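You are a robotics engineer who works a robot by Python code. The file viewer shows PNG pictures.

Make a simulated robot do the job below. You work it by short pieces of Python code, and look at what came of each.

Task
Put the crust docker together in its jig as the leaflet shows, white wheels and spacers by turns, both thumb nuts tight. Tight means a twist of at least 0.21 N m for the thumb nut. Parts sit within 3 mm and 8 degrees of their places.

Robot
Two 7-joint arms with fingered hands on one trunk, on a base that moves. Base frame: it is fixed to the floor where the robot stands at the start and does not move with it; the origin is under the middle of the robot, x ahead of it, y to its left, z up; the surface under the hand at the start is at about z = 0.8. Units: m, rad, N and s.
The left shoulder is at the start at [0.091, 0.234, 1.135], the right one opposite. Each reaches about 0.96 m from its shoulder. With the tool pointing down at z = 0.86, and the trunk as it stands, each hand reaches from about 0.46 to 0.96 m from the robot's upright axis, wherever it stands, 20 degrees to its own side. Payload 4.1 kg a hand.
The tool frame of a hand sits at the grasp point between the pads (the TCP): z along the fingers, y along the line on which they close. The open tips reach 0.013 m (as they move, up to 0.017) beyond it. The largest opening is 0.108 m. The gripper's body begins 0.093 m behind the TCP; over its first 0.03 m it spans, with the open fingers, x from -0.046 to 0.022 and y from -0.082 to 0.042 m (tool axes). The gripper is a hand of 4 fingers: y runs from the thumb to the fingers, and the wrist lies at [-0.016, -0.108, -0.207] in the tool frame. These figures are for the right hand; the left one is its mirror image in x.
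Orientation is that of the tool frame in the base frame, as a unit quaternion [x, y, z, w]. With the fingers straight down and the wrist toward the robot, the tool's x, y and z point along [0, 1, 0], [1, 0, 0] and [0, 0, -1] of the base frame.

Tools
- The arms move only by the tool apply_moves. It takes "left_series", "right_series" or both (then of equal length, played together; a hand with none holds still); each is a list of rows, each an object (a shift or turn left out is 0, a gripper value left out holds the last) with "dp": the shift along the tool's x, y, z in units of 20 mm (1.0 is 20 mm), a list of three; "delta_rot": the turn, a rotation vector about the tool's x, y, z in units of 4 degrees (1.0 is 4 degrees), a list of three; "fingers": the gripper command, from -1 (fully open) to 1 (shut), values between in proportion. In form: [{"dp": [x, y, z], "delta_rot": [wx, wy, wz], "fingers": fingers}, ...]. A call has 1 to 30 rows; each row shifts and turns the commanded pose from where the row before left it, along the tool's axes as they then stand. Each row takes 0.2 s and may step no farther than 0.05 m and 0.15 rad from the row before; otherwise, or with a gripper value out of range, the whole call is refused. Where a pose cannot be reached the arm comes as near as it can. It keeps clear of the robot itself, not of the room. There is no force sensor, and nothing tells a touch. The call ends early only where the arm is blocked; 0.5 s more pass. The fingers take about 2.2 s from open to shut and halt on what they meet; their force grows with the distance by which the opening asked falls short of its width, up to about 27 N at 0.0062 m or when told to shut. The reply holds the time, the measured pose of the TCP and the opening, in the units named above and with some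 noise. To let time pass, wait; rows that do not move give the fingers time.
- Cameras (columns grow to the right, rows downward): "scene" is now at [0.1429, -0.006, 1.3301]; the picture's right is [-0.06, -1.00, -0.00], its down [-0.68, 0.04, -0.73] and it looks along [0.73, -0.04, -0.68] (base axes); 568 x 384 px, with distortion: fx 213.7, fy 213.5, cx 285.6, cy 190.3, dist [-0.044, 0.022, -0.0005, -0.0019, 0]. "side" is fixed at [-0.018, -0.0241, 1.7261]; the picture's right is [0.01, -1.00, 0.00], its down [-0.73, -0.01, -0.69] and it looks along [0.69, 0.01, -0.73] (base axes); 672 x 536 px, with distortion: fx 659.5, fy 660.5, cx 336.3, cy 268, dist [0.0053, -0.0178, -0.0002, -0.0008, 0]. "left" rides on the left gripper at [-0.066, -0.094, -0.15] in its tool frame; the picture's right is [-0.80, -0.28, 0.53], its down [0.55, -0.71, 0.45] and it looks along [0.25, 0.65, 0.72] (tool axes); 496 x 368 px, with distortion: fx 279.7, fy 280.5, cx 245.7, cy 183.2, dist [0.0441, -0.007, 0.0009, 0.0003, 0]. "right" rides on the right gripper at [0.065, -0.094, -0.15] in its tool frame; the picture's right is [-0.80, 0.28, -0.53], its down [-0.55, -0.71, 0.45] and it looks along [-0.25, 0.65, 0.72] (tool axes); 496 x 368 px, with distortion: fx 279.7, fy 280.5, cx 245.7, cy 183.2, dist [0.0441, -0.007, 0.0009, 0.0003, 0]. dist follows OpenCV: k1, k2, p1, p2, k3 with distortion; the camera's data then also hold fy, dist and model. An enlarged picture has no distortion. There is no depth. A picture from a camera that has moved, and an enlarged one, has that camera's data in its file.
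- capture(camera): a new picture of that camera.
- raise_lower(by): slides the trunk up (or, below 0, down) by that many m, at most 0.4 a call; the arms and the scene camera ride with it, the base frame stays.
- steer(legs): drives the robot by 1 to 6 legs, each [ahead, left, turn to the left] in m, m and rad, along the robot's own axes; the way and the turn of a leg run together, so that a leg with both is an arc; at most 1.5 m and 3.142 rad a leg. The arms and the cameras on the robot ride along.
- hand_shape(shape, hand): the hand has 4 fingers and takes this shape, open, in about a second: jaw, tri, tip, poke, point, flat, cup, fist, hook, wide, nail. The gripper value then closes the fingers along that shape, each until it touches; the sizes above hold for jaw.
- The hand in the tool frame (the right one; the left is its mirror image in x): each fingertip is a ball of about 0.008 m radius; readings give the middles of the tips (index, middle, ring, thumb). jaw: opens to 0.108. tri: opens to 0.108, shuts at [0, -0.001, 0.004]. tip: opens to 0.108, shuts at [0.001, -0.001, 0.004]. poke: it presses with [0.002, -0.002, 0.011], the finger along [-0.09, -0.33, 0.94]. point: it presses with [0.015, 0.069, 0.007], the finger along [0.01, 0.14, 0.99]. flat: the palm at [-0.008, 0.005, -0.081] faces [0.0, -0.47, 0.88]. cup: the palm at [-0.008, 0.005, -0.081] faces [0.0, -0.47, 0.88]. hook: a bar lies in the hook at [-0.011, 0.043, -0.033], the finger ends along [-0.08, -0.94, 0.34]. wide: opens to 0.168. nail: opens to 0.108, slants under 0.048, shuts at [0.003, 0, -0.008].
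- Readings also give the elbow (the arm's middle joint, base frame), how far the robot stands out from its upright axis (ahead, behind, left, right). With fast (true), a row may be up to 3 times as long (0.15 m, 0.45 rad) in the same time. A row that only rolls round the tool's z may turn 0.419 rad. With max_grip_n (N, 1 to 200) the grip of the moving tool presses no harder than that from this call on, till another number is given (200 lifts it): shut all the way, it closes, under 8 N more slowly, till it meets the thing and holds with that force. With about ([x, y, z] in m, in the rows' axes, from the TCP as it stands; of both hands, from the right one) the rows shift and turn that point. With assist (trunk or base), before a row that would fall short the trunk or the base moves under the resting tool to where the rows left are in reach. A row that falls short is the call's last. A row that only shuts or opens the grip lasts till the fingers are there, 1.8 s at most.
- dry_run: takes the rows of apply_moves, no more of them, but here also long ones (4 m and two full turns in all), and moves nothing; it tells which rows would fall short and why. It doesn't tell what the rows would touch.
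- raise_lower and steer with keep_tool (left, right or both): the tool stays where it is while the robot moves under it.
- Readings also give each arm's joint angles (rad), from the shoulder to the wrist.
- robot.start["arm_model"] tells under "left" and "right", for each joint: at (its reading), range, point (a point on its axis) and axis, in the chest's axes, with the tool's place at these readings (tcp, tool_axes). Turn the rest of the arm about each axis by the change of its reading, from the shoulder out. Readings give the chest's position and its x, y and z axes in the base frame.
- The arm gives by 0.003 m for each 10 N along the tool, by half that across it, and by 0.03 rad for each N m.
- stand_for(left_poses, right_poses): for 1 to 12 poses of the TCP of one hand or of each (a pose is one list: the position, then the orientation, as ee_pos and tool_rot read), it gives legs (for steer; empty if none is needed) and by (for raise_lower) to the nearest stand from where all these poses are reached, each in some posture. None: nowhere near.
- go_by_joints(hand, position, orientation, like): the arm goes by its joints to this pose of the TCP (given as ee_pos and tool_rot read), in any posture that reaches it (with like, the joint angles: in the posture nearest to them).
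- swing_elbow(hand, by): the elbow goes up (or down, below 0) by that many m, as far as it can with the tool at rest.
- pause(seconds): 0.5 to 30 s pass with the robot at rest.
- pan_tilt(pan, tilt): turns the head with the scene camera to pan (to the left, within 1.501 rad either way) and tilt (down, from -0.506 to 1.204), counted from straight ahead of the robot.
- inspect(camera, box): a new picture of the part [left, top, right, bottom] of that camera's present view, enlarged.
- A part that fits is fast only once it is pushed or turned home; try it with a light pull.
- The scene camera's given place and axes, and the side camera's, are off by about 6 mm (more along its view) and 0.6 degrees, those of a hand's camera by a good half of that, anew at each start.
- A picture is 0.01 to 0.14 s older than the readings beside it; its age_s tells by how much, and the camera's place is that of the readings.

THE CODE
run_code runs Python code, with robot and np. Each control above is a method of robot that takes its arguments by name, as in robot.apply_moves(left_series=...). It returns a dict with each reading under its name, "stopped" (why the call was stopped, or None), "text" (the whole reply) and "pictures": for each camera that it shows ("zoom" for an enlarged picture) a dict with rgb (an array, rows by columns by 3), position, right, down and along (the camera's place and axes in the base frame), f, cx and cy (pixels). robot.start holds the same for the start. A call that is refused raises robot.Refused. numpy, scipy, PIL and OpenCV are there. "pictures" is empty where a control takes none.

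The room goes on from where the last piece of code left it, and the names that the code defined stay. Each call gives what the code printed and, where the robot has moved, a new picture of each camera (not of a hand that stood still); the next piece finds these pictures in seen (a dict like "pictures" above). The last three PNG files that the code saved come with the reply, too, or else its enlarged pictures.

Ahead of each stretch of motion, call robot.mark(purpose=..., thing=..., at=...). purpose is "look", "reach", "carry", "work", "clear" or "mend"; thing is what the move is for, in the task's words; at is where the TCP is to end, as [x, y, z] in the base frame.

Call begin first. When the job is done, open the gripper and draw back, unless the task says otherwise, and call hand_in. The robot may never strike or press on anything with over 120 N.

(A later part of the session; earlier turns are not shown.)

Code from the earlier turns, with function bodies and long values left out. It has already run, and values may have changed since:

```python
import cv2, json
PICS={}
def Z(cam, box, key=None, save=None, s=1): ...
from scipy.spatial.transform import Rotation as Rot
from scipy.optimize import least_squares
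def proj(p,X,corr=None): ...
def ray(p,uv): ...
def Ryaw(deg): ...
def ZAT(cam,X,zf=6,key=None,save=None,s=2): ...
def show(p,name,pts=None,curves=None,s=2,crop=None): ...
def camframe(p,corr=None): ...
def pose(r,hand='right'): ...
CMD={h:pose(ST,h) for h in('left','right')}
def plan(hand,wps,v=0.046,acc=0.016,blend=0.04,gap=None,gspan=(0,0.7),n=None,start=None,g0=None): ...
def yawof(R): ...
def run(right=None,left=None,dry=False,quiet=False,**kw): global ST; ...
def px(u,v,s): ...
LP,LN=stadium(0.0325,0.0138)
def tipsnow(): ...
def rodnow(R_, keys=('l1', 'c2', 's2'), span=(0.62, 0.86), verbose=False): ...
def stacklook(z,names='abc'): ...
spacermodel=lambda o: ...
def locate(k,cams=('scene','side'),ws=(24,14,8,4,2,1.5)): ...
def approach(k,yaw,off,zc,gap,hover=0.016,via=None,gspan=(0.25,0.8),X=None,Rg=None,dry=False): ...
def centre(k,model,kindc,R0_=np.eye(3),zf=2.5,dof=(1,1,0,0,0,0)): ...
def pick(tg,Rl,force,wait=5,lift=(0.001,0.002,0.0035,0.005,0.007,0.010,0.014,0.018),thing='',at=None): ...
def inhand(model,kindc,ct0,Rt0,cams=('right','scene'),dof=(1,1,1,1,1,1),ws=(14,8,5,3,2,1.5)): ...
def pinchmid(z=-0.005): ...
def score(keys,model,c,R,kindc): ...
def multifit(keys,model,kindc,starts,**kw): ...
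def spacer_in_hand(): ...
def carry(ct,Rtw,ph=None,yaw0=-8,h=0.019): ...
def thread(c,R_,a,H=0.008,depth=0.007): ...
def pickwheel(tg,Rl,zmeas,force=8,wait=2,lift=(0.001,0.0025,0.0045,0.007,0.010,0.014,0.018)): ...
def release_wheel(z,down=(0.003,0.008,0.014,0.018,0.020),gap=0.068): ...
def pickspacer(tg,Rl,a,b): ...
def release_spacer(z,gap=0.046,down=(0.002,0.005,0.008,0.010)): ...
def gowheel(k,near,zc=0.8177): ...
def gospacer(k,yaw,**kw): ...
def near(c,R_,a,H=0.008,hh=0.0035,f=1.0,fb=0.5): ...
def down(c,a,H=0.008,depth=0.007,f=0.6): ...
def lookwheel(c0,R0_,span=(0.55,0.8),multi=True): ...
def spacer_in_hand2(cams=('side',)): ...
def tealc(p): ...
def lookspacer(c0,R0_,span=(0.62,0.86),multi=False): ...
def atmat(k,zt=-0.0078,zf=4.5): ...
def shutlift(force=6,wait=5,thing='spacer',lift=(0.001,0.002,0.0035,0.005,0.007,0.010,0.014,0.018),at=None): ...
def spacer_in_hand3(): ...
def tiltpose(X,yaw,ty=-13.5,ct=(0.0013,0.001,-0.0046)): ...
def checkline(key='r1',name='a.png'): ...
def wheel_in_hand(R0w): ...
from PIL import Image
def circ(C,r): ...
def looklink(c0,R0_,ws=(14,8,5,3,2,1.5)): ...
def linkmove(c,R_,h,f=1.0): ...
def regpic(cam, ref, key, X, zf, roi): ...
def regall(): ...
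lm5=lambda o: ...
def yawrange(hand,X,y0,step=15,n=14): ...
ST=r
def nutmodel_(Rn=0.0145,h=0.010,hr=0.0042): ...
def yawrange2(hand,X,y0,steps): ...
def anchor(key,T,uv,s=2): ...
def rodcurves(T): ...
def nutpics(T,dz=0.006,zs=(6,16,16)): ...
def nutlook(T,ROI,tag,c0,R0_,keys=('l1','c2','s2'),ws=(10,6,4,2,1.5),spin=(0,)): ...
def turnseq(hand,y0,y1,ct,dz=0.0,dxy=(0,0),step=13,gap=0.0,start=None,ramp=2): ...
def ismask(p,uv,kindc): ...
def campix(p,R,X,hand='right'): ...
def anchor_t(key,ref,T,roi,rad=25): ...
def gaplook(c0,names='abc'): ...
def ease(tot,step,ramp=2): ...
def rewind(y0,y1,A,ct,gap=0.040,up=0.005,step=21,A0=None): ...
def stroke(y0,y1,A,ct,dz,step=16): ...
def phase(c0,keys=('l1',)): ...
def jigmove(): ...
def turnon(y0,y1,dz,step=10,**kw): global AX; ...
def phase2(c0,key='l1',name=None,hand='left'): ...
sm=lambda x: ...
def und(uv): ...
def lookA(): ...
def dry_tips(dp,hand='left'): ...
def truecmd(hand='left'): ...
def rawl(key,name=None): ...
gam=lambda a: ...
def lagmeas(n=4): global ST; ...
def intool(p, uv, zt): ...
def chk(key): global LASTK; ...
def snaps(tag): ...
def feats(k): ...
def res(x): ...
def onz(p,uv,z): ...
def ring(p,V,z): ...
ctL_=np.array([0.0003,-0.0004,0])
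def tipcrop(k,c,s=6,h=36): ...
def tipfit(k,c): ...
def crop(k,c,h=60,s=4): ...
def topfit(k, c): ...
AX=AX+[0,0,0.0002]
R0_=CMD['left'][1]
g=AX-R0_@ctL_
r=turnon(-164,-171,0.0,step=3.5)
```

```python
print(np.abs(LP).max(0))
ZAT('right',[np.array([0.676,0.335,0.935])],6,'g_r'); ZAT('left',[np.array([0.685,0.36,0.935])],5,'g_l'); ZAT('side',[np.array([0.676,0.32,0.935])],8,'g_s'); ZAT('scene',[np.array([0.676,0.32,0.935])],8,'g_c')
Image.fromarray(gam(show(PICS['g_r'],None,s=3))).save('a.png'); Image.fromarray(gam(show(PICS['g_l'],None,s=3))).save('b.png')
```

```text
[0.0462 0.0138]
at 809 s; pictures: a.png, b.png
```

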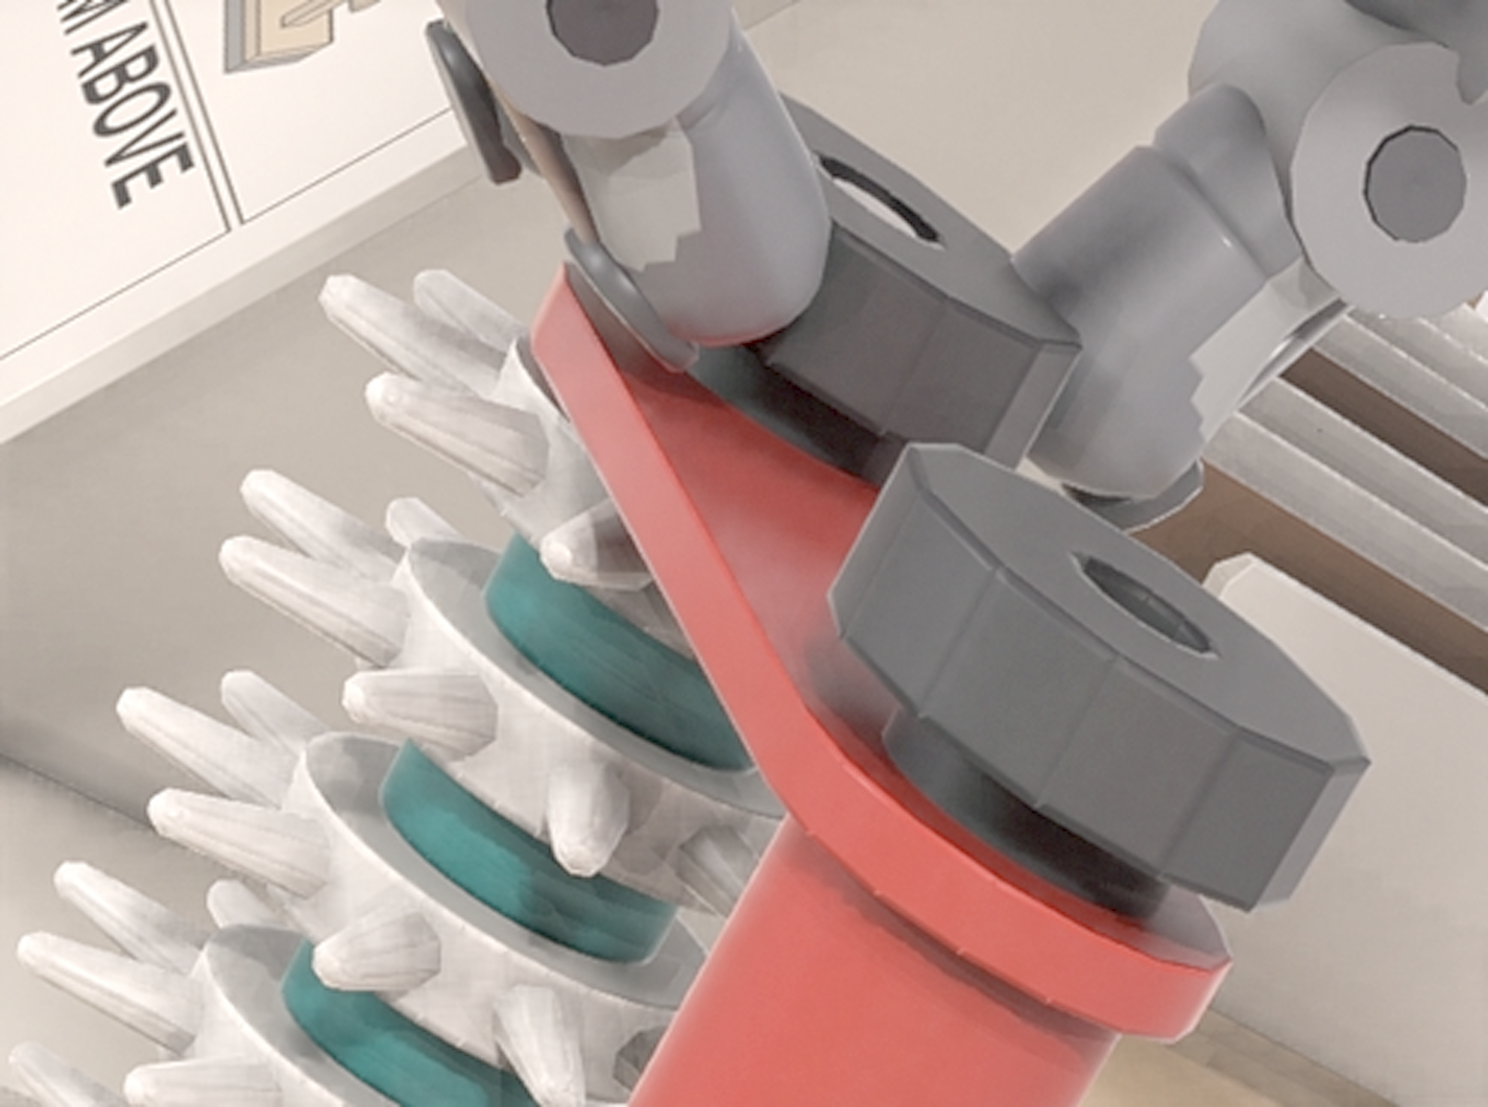

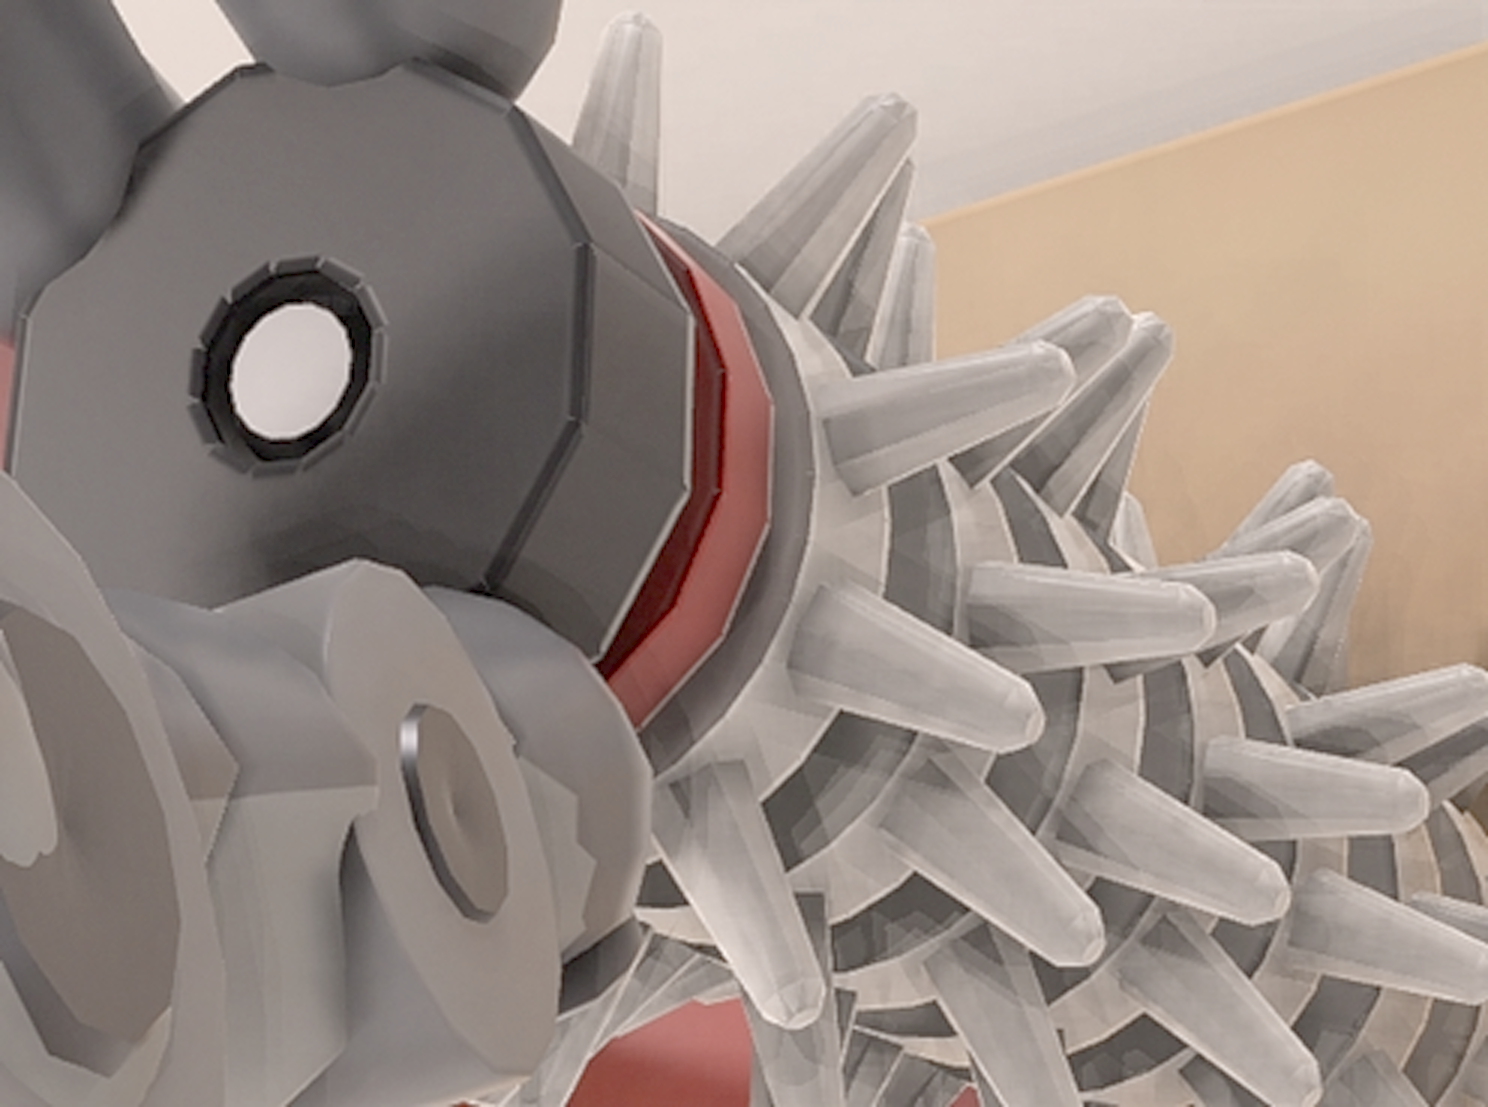

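```python
pr_,pl_=PICS['g_r'],PICS['g_l']; P3=lambda L:[px(u,v,3) for u,v in L]
rimR=P3([(518,340),(516,352),(530,378),(556,408)]); rim2=P3([(410,548),(412,572),(440,618),(500,672),(570,722),(660,773),(740,803)]); rim3=P3([(305,748),(310,780),(350,835),(430,900),(520,955),(620,993)])
rimL=P3([(690,228),(740,268),(783,325),(806,390),(814,475),(805,555),(778,635),(735,705),(660,775)])
lbR=P3([(540,360),(600,478),(700,662),(785,810)]); ltR=P3([(572,282),(630,392),(720,560),(810,718)])
lbL=P3([(738,305),(773,410),(768,520),(725,635)]); ltL=P3([(690,270),(722,370),(718,488),(672,605)])
dv=np.array([-0.0062,-0.0641,0.0017]); dv/=np.linalg.norm(dv); nv=np.array([-1,0.0967,0]); nv/=np.linalg.norm(nv)
def rc(p,U,c,R): return [np.hypot(*(onz(p,u,c[2])-c)[:2])-R for u in U]
def rl(p,U,c,dv,nv,hw):
    out=[]
    for u in U:
        o,d=ray(p,u); n=np.cross(d,dv); n/=np.linalg.norm(n); out.append((c+nv*hw-o)@n)
    return out
for Rw,hw in((0.0149,0.0138),(0.015,0.014),(0.015,0.0135)):
  def f(x):
    w=x[:3]; l=x[3:6]; d=np.array([-np.sin(x[7]),-np.cos(x[7]),0.026]); d/=np.linalg.norm(d); n=np.array([-np.cos(x[7]),np.sin(x[7]),0])
    return 1000*np.r_[0.4*np.array(rc(pr_,rimR,w,Rw)),rc(pl_,rimL,w,Rw),rc(pl_,lbL,l,hw*x[8]),rc(pl_,ltL,l+[0,0,x[6]],hw*x[8]),rl(pr_,lbR,l,d,n,hw),rl(pr_,ltR,l+[0,0,x[6]],d,n,hw),(x[8]-1.0)*0.01]
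  s=least_squares(f,[0.68,0.348,0.934,0.68,0.348,0.935,0.005,0.095,1.0],x_scale=[1e-3]*7+[1e-2,1e-2]); x=s.x
  print('wheel',x[:3],'link bottom',x[3:6],'gap %.2f mm'%((x[5]-x[2])*1000),'thick %.2f'%(x[6]*1000),'yaw %.1f'%np.degrees(x[7]),x[8].round(3),'res',np.abs(s.fun).mean().round(3))
for U in(rim2,rim3):
    s=least_squares(lambda y:1000*np.r_[0.4*np.array(rc(pr_,U,y,0.0149)),0.3*(y[:2]-x[:2])],x[:3]-[0,0,0.02],x_scale=1e-3); print(s.x)
```

```text
wheel [0.679  0.3501 0.9355] link bottom [0.6784 0.3501 0.9369] gap 1.37 mm thick 4.94 yaw 5.2 1.002 res 0.077
wheel [0.679  0.35   0.9356] link bottom [0.6784 0.35   0.937 ] gap 1.45 mm thick 4.93 yaw 5.2 1.001 res 0.077
wheel [0.679  0.35   0.9356] link bottom [0.6784 0.3503 0.9367] gap 1.11 mm thick 4.95 yaw 5.2 1.004 res 0.086
[0.6794 0.3499 0.9191]
[0.6794 0.3499 0.9032]
at 809 s; pictures: none, as the robot has not moved
```

```python
REC=[]
def rec(tag):
    p=Z('left',[215,0,405,141]); pm,Rm=pose(ST,'left'); o,Rc=camframe(p)
    rawl('T'+tag); REC.append(dict(tag=tag,p=p,cmd=(CMD['left'][0].copy(),CMD['left'][1].copy()),mo=Rm.T@(o-pm),mR=Rm.T@Rc,lag=np.degrees(Rot.from_matrix(Rm@CMD['left'][1].T).as_rotvec())[2]))
rec('171'); show(REC[-1]['p'],'b.png')
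print(REC[-1]['mo'])
r=turnon(-171,-178,0.0,step=3.5); rec('178'); chk('nA39')
```

```text
[-0.0648 -0.0905 -0.1472]
left t 810.7 pos [0.679  0.3475 0.9557] err mm [-0.8 -1.9  0. ] rot err [ 0.08 -0.08  0.19] yaw -177.8 gap 0.018 q [1.772, 0.747, -2.037, 0.976, -0.737, 1.866, 0.291] 
[[-0.0097, 0.0164, 0.0045], [0.0103, 0.0149, 0.0045], [0.0271, -0.0057, -0.0707], [0.001, -0.0197, 0.0027]]
lag 0.19
at 811 s; pictures: scene, left, side, b.png, a.png, c.png
```

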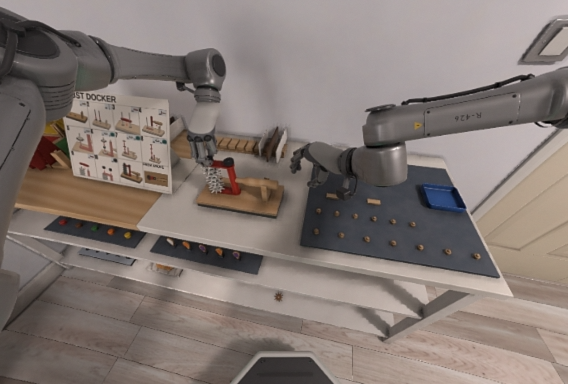

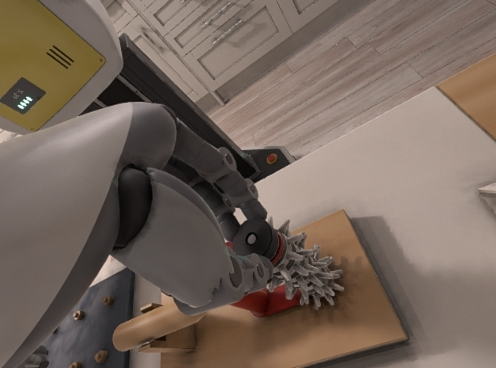

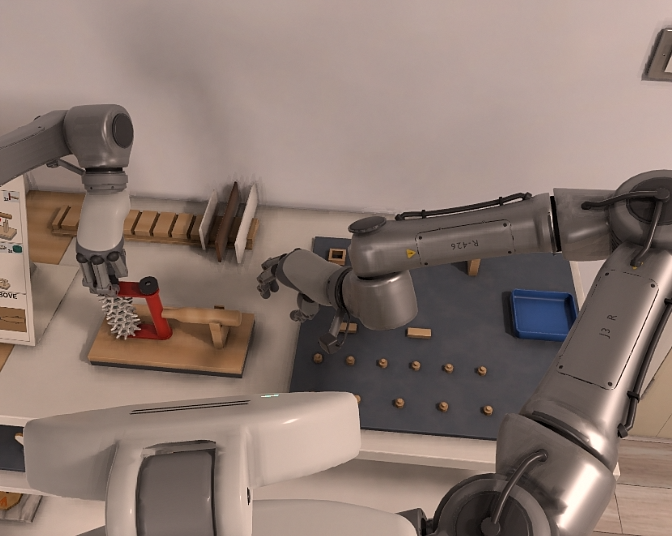

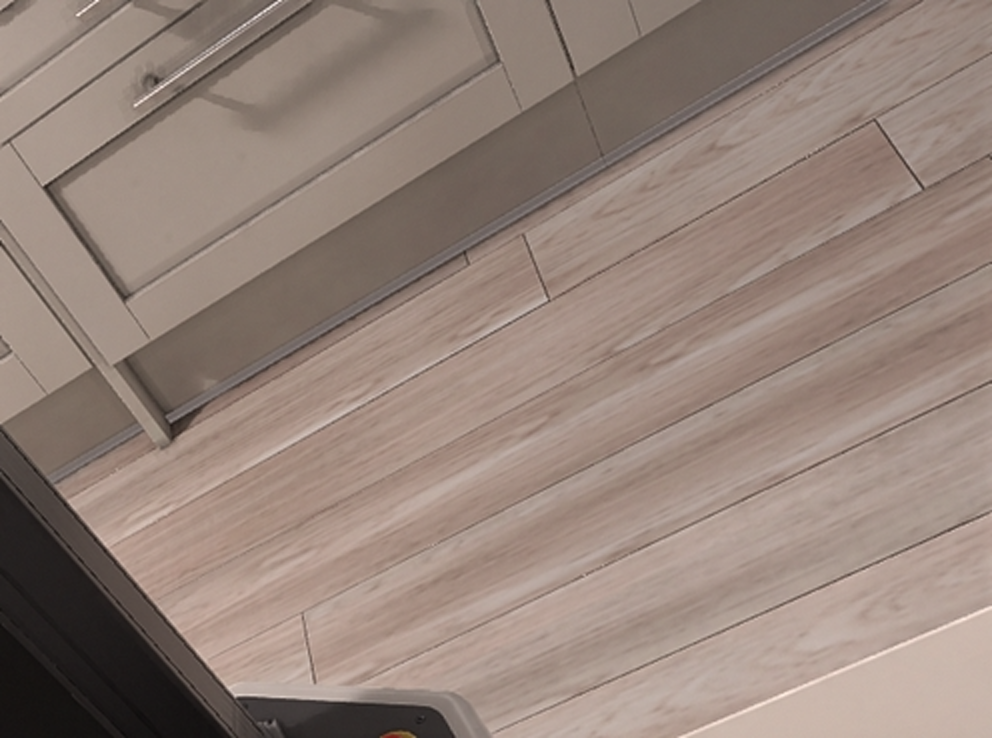

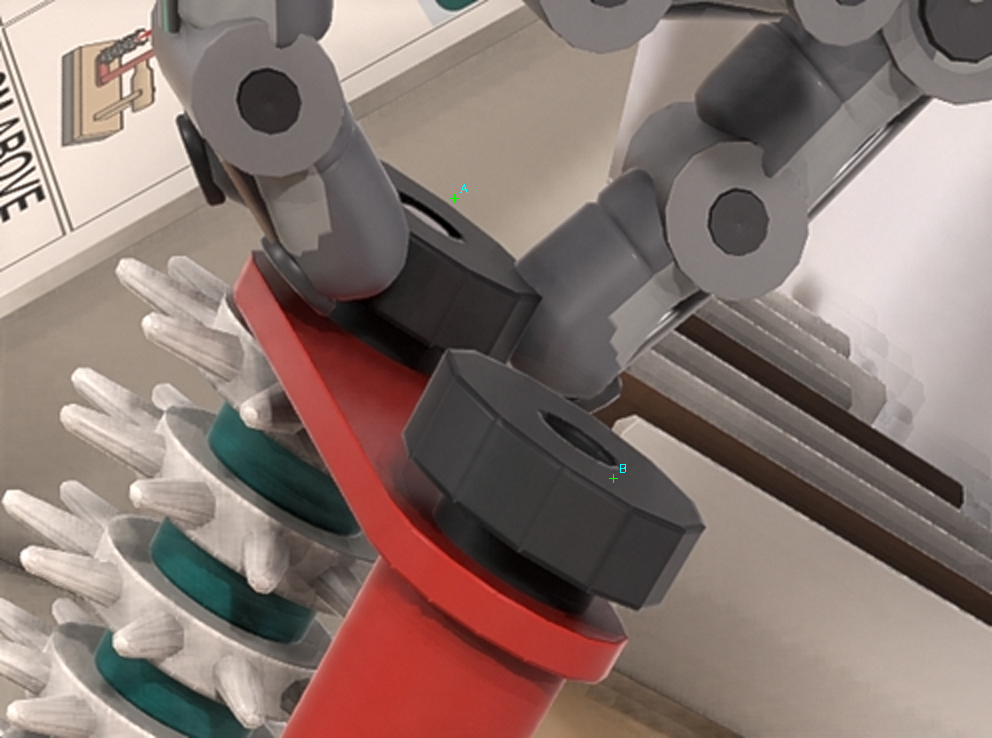

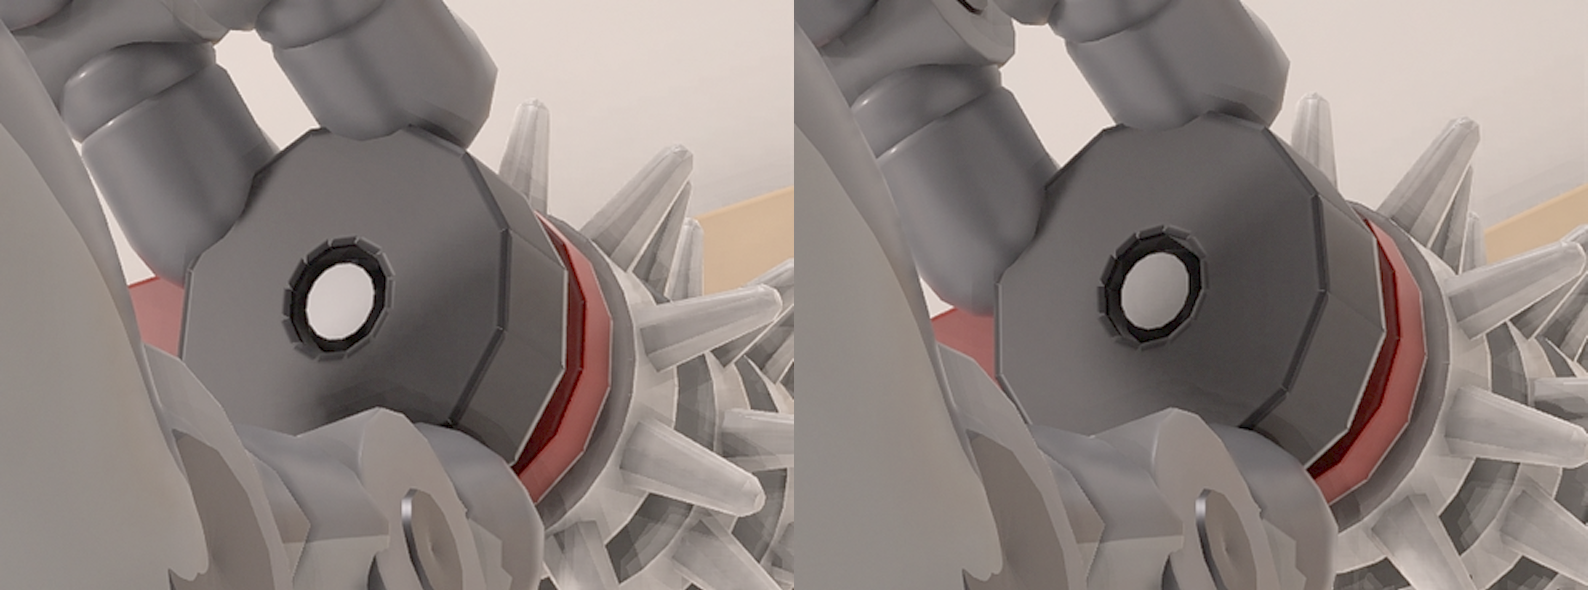

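```python
print({k:globals()[k] for k in ['YL','EL','AZ','Lyaw','HZ','HAZ','HR','HY','TL']})
top=np.array([0.6757,0.2835,0.937]); out=[]
for k,p in PICS.items():
    if not isinstance(p,dict) or 'cam' not in p or 'rgb' not in p: continue
    try: uv=proj(p,top); o=camframe(p)[0]
    except Exception: continue
    H,W=p['rgb'].shape[:2]
    if 20<uv[0]<W-20 and 20<uv[1]<H-20 and (top-o)@np.array(p['along'])>0: out.append((k,p['cam'],round(p['f']/np.linalg.norm(top-o)/1000,1)))
print(out)
```

```text
{'YL': -26.3, 'EL': np.float64(43.6930441353789), 'AZ': np.float64(-137.19145083069637), 'Lyaw': np.float64(-73.87514626106963), 'HZ': np.float64(0.8640221598445413), 'HAZ': np.float64(-95.50180357968343), 'HR': np.float64(0.012759613873883708), 'HY': np.float64(-5.5018035796834255), 'TL': 0.105}
[('l0c', 'left', np.float64(2.0)), ('z3', 'side', np.float64(2.1)), ('sc_full1', 'scene', np.float64(0.3)), ('sd_left', 'side', np.float64(1.4)), ('sc_jig1', 'scene', np.float64(1.0)), ('l1a', 'left', np.float64(2.4)), ('k11_scene', 'scene', np.float64(2.0)), ('s14a', 'side', np.float64(3.0)), ('k19_right', 'right', np.float64(3.9)), ('k20_scene', 'scene', np.float64(2.0)), ('k33_left', 'left', np.float64(2.8)), ('k33_right', 'right', np.float64(1.9)), ('k34_right', 'right', np.float64(2.6)), ('k36_left', 'left', np.float64(1.8)), ('l0', 'left', np.float64(2.3)), ('s0', 'side', np.float64(4.8)), ('r0', 'right', np.float64(1.2)), ('r1', 'right', np.float64(4.2)), ('c1', 'scene', np.float64(2.0)), ('l1', 'left', np.float64(4.2)), ('l2', 'left', np.float64(7.0)), ('c2', 'scene', np.float64(2.7)), ('k_side', 'side', np.float64(3.6)), ('k_scene', 'scene', np.float64(2.0)), ('s2', 'side', np.float64(6.0)), ('s3', 'side', np.float64(2.4)), ('c3', 'scene', np.float64(1.7)), ('tmp', 'right',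 np.float64(0.8)), ('c0', 'scene', np.float64(2.9)), ('l1B', 'left', np.float64(4.2)), ('c2B', 'scene', np.float64(5.1)), ('s2B', 'side', np.float64(9.5)), ('r1B0', 'right', np.float64(4.2)), ('r1B2', 'right', np.float64(4.1)), ('r1B3', 'right', np.float64(4.2)), ('jig0', 'side', np.float64(1.8)), ('jig1', 'side', np.float64(1.8)), ('r1B4', 'right', np.float64(4.2)), ('l1B4', 'left', np.float64(4.1)), ('r1B5', 'right', np.float64(4.2)), ('r1B6', 'right', np.float64(4.2)), ('r1B7', 'right', np.float64(4.2)), ('r1A0', 'right', np.float64(4.1)), ('r1A1', 'right', np.float64(4.1)), ('r1A2', 'right', np.float64(4.2)), ('r1A3', 'right', np.float64(4.2)), ('r1A4', 'right', np.float64(4.1)), ('r1A5', 'right', np.float64(4.2)), ('r1A6', 'right', np.float64(4.1)), ('r1A7', 'right', np.float64(4.2)), ('r1A8', 'right', np.float64(4.2)), ('rnA9', 'right', np.float64(4.2)), ('rnA10', 'right', np.float64(4.2)), ('rnA11', 'right', np.float64(4.2)), ('tB', 'left', np.float64(8.9)), ('rnA12', 'right', np.float64(4.2)), ('rnA13', 'right', np.float64(4.2)), ('rnA14', 'right', np.float64(4.2)), ('rnA15', 'right', np.float64(4.2)), ('rnA16', 'right', np.float64(4.2)), ('rnA17', 'right', np.float64(4.2)), ('rnA18', 'right', np.float64(4.2)), ('rnA19', 'right', np.float64(4.2)), ('rnA20', 'right', np.float64(4.2)), ('rnA21', 'right', np.float64(4.2)), ('rnA22', 'right', np.float64(4.2)), ('rnA23', 'right', np.float64(4.2)), ('rnB1', 'right', np.float64(4.2)), ('nB1', 'left', np.float64(7.4)), ('rnB2', 'right', np.float64(4.2)), ('nB2', 'left', np.float64(7.4)), ('rnB3', 'right', np.float64(4.2)), ('nB3', 'left', np.float64(7.5)), ('nB4', 'left', np.float64(7.5)), ('rnA24', 'right', np.float64(4.2)), ('rnA25', 'right', np.float64(4.2)), ('rnA26', 'right', np.float64(4.2)), ('rnA27', 'right', np.float64(4.2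)), ('rnA28', 'right', np.float64(4.2)), ('rnA29', 'right', np.float64(4.2)), ('rnA30', 'right', np.float64(4.2)), ('rnA31', 'right', np.float64(4.2)), ('rnA32', 'right', np.float64(4.2)), ('rnA33', 'right', np.float64(4.2)), ('rnA34', 'right', np.float64(4.2)), ('rnA35', 'right', np.float64(4.2)), ('rnA36', 'right', np.float64(4.2)), ('rnA37', 'right', np.float64(4.2)), ('rnA38', 'right', np.float64(4.2)), ('g_r', 'right', np.float64(5.0)), ('g_s', 'side', np.float64(4.8)), ('g_c', 'scene', np.float64(2.6)), ('rnA39', 'right', np.float64(4.2))]
at 811 s; pictures: none, as the robot has not moved
```

```python
ks=['k33_left','k34_right','k36_left','l0','s0','c1','l2','k_side','k_scene','c0','s2B','r1B0']
ims=[]
for k in ks:
    im=cv2.resize(PICS[k]['rgb'],(400,300)); cv2.putText(im,k,(5,20),0,0.7,(0,255,0),2); ims.append(im)
Image.fromarray(np.vstack([np.hstack(ims[i:i+4]) for i in(0,4,8)])).save('a.png')
```

```text
at 811 s; pictures: a.png
```

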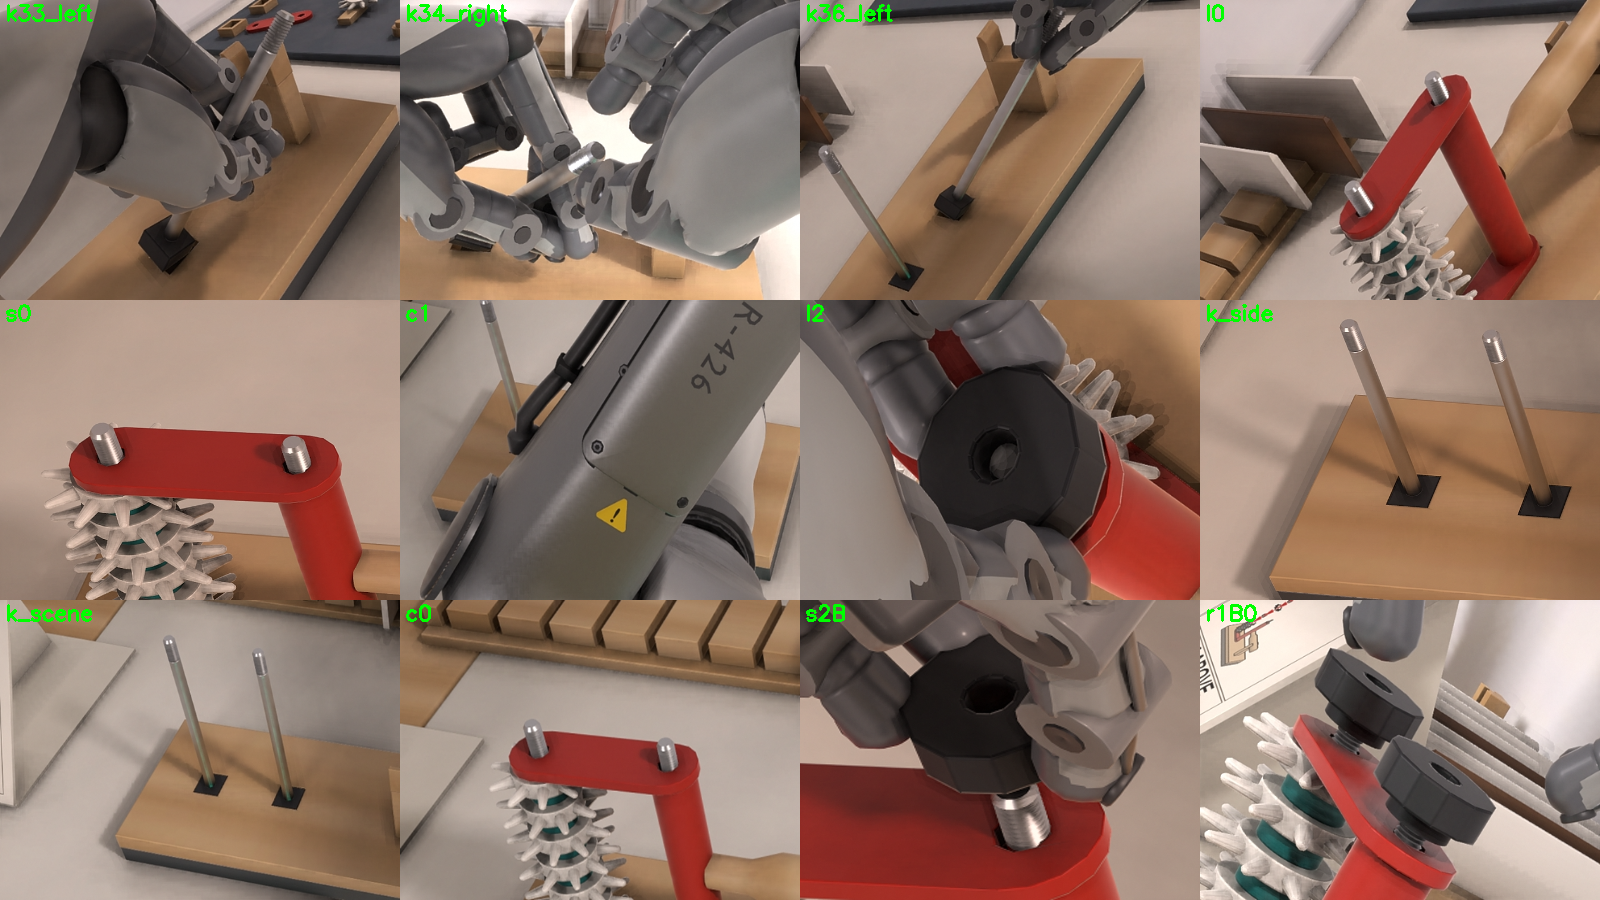

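```python
p0,R0_=CMD['left']
r=run(left=[(p0,R0_,0.042)]); rec('178u')
mo=np.mean([q['mo'] for q in REC],0); mR=REC[0]['mR']
def camcmd(q): return q['cmd'][0]+q['cmd'][1]@mo, q['cmd'][1]@mR
def Kof(p): return np.array([[p['f'],0,p['cx']],[0,p['f'],p['cy']],[0,0,1]])
def dlag(a,b,dbg=None):
    (oa,Ra),(ob,Rb)=camcmd(a),camcmd(b); Ka,Kb=Kof(a['p']),Kof(b['p'])
    Hf=lambda K,R,o:K@R.T@np.c_[[1,0,0],[0,1,0],-o]
    H=Hf(Kb,Rb,ob)@np.linalg.inv(Hf(Ka,Ra,oa))
    g=lambda p: cv2.GaussianBlur(cv2.cvtColor(p['rgb'],cv2.COLOR_RGB2GRAY).astype('float32'),(0,0),1.0)
    nz=lambda x: np.clip((x-cv2.GaussianBlur(x,(0,0),10))/(x.mean())*500+128,0,255).astype('uint8')
    ga=cv2.warpPerspective(nz(g(a['p'])),H,(496,369),flags=cv2.INTER_CUBIC,borderValue=128); gb=nz(g(b['p']))
    m=cv2.erode(cv2.warpPerspective(np.full((369,496),255,'uint8'),H,(496,369)),np.ones((41,41),'uint8')); m[:18]=0;m[-18:]=0;m[:,:18]=0;m[:,-18:]=0
    P=cv2.goodFeaturesToTrack(ga,80,0.03,14,mask=m,blockSize=9); Q,s,e=cv2.calcOpticalFlowPyrLK(ga,gb,P,None,winSize=(31,31),maxLevel=2); P,Q=P[:,0],Q[:,0]
    d=np.c_[P,np.ones(len(P))]@np.linalg.inv(Kb).T@Rb.T; X=ob+d*(-ob[2]/d[:,2])[:,None]
    ok=(s[:,0]==1)&(np.linalg.norm(Q-P,axis=1)<14); X,Q=X[ok],Q[ok]; pm=b['cmd'][0]
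    def res(x):
        Y=(pm+(X-pm)@Rot.from_rotvec(x).as_matrix()-ob)@Rb@Kb.T; return np.r_[(Y[:,:2]/Y[:,2:]-Q).ravel(),x[:2]/np.radians(0.06)*0.5]
    s=least_squares(res,np.zeros(3),loss='cauchy',f_scale=0.4,x_scale=1e-3)
    print(a['tag'],'->',b['tag'],'change of lag',np.degrees(s.x).round(3),'n',len(X),'res',np.median(np.abs(s.fun)).round(2),'readings',round(a['lag'],2),round(b['lag'],2)); return np.degrees(s.x[2])
for a,b in zip(REC,REC[1:]): dlag(a,b)
LASTK='nA36'; chk('nA40')
```

```text
left t 812.4 pos [0.6795 0.3483 0.9559] err mm [-0.3 -1.1  0.2] rot err [0.16 0.   0.11] yaw -177.9 gap 0.0427 q [1.773, 0.747, -2.037, 0.974, -0.74, 1.868, 0.286] 
171 -> 178 change of lag [-0.142 -0.061 -0.203] n 44 res 0.11 readings 0.49 0.19
178 -> 178u change of lag [ 0.05  -0.057 -0.295] n 53 res 0.06 readings 0.19 0.11
lag 0.11
at 812 s; pictures: scene, left, side, a.png, c.png
```

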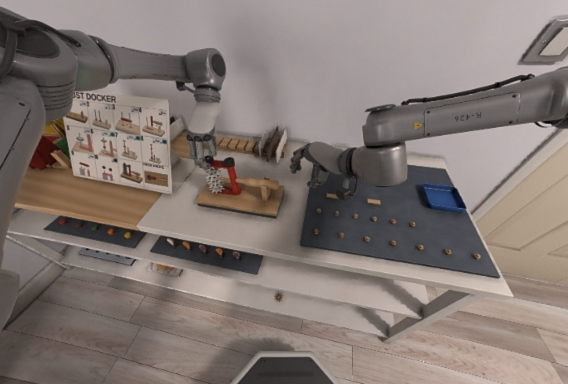

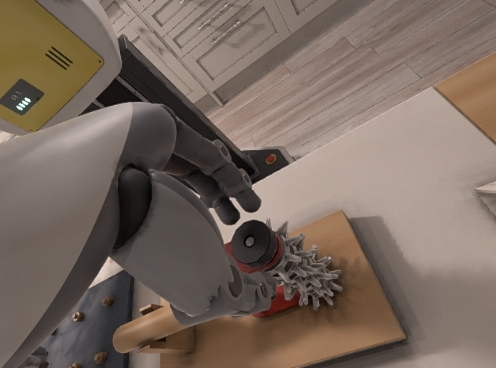

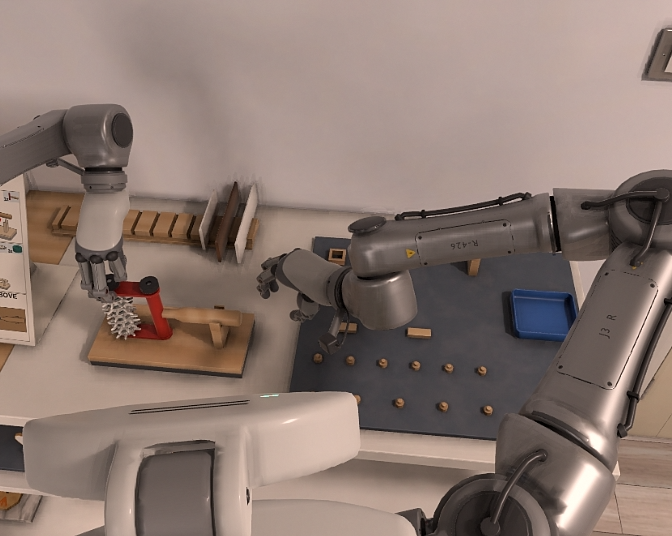

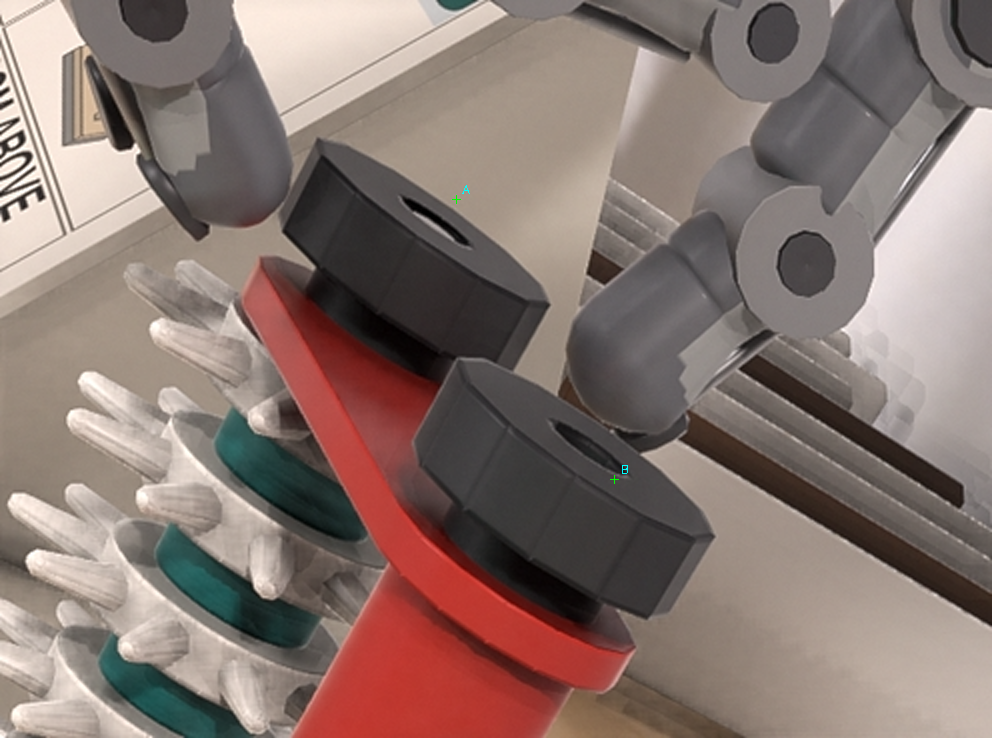

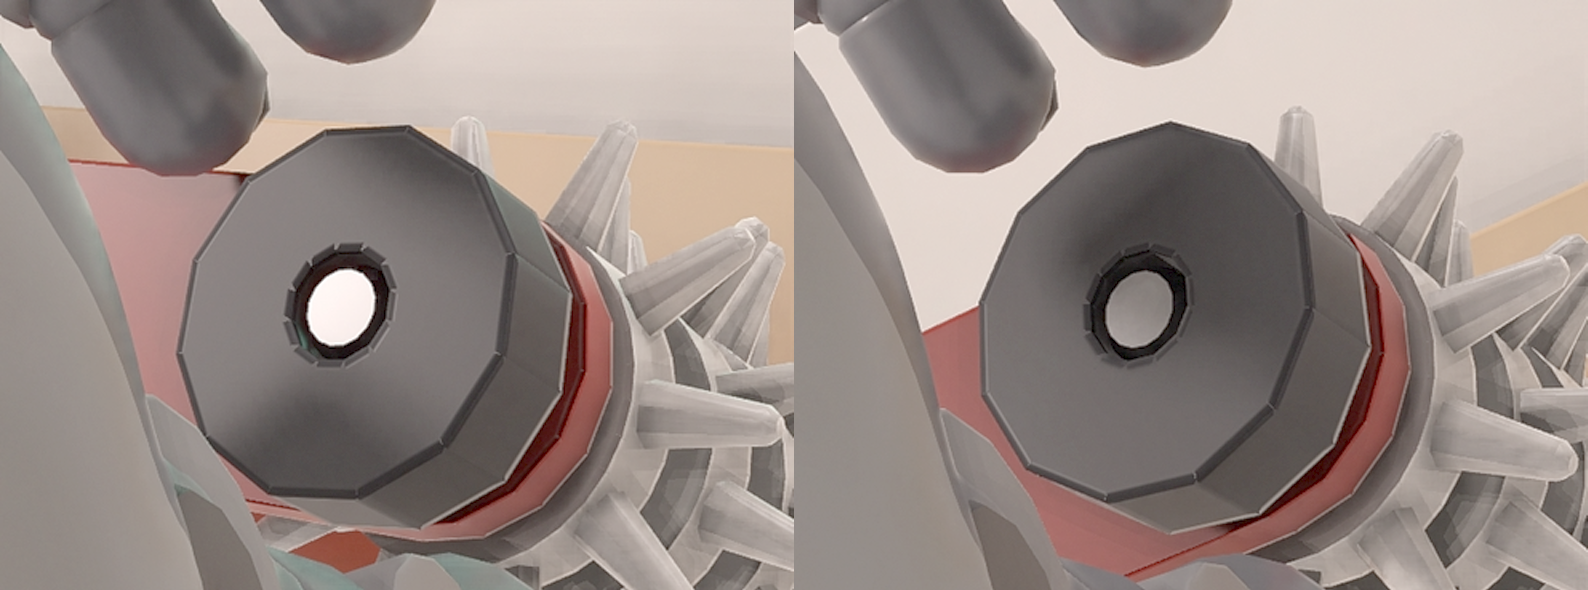

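```python
p0,R0_=CMD['left']; pr0,Rr0=CMD['right']
endL=np.array([0.57,0.36,1.08]); endR=np.array([0.60,-0.02,1.01])
rowsL=plan('left',[(p0+[0,0,0.055],R0_),(endL,Ryaw(-140))],gap=0.09,gspan=(0.2,0.9))
rowsR=plan('right',[(endR,Rr0)],gap=0.09,gspan=(0.2,0.9),n=len(rowsL))
for a,b in zip(rowsL,rowsR): print(a[0],round(yawof(a[1])),round(a[2],3),b[0])
run(left=rowsL,right=rowsR,dry=True);
```

```text
[0.6798 0.3494 0.9634] -178 0.042 [0.6585 0.0677 0.932 ]
[0.6788 0.3495 0.9846] -178 0.042 [0.6544 0.0616 0.9375]
[0.6667 0.3507 1.0139] -177 0.049 [0.6476 0.0515 0.9465]
[0.6548 0.3518 1.0258] -170 0.056 [0.6383 0.0374 0.959 ]
[0.6352 0.3537 1.0389] -163 0.063 [0.627  0.0206 0.9739]
[0.6143 0.3557 1.052 ] -155 0.069 [0.6174 0.0062 0.9867]
[0.5953 0.3576 1.064 ] -149 0.076 [ 0.6099 -0.0051  0.9967]
[0.5815 0.3589 1.0727] -144 0.083 [ 0.6045 -0.0132  1.004 ]
[0.5731 0.3597 1.078 ] -141 0.09 [ 0.6012 -0.0182  1.0084]
[0.57 0.36 1.08] -140 0.09 [ 0.6  -0.02  1.01]
10 rows: every row is in reach
left fingertips at the last pose, as now bent (base frame): [[0.542, 0.348, 1.075], [0.553, 0.334, 1.076], [0.593, 0.344, 1.14], [0.594, 0.377, 1.077]]
right fingertips at the last pose, as now bent (base frame): [[0.609, 0.011, 1.02], [0.624, -0.002, 1.019], [0.598, -0.059, 1.063], [0.585, -0.036, 0.997]]
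at 812 s; pictures: scene, side
```

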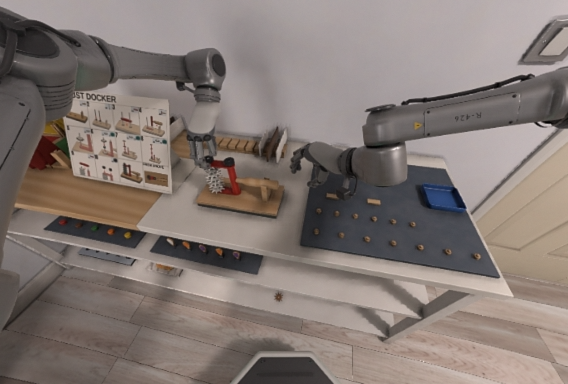

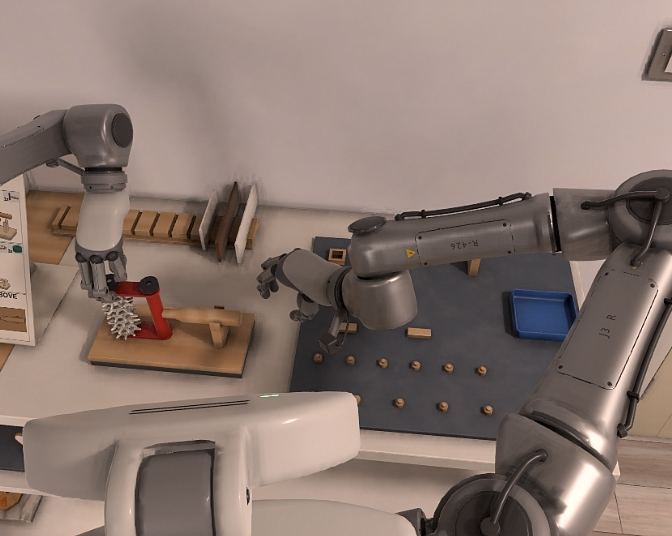

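```python
endL=np.array([0.57,0.385,1.08])
rowsL=plan('left',[(p0+[0,0,0.055],R0_),(endL,Ryaw(-140))],gap=0.09,gspan=(0.2,0.9))
rowsR=plan('right',[(endR,Rr0)],gap=0.09,gspan=(0.2,0.9),n=len(rowsL))
robot.mark(purpose='clear',thing='crust docker',at=[float(a) for a in endL])
r=run(left=rowsL,right=rowsR)
ZAT('side',[np.array([0.676,0.27,0.87])],3.6,'f_s'); ZAT('scene',[np.array([0.676,0.28,0.88])],5,'f_c'); ZAT('right',[np.array([0.676,0.28,0.88])],2.6,'f_r')
show(PICS['f_s'],'a.png'); show(PICS['f_c'],'b.png'); show(PICS['f_r'],'c.png')
```

```text
right t 814.9 pos [ 0.5991 -0.0175  1.0114] err mm [-0.9  2.5  1.4] rot err [-0.38 -0.21 -0.08] yaw 50.1 gap 0.0934 q [1.894, 1.503, -1.778, 2.354, -2.267, 0.398, -2.037] 
left t 814.9 pos [0.5689 0.384  1.0797] err mm [-1.1 -1.  -0.3] rot err [ 0.26  0.01 -0.05] yaw -140.1 gap 0.0893 q [1.993, 1.216, -2.047, 1.466, -0.499, 1.695, 0.976]
at 815 s; pictures: scene, right, left, side, a.png, b.png, c.png
```

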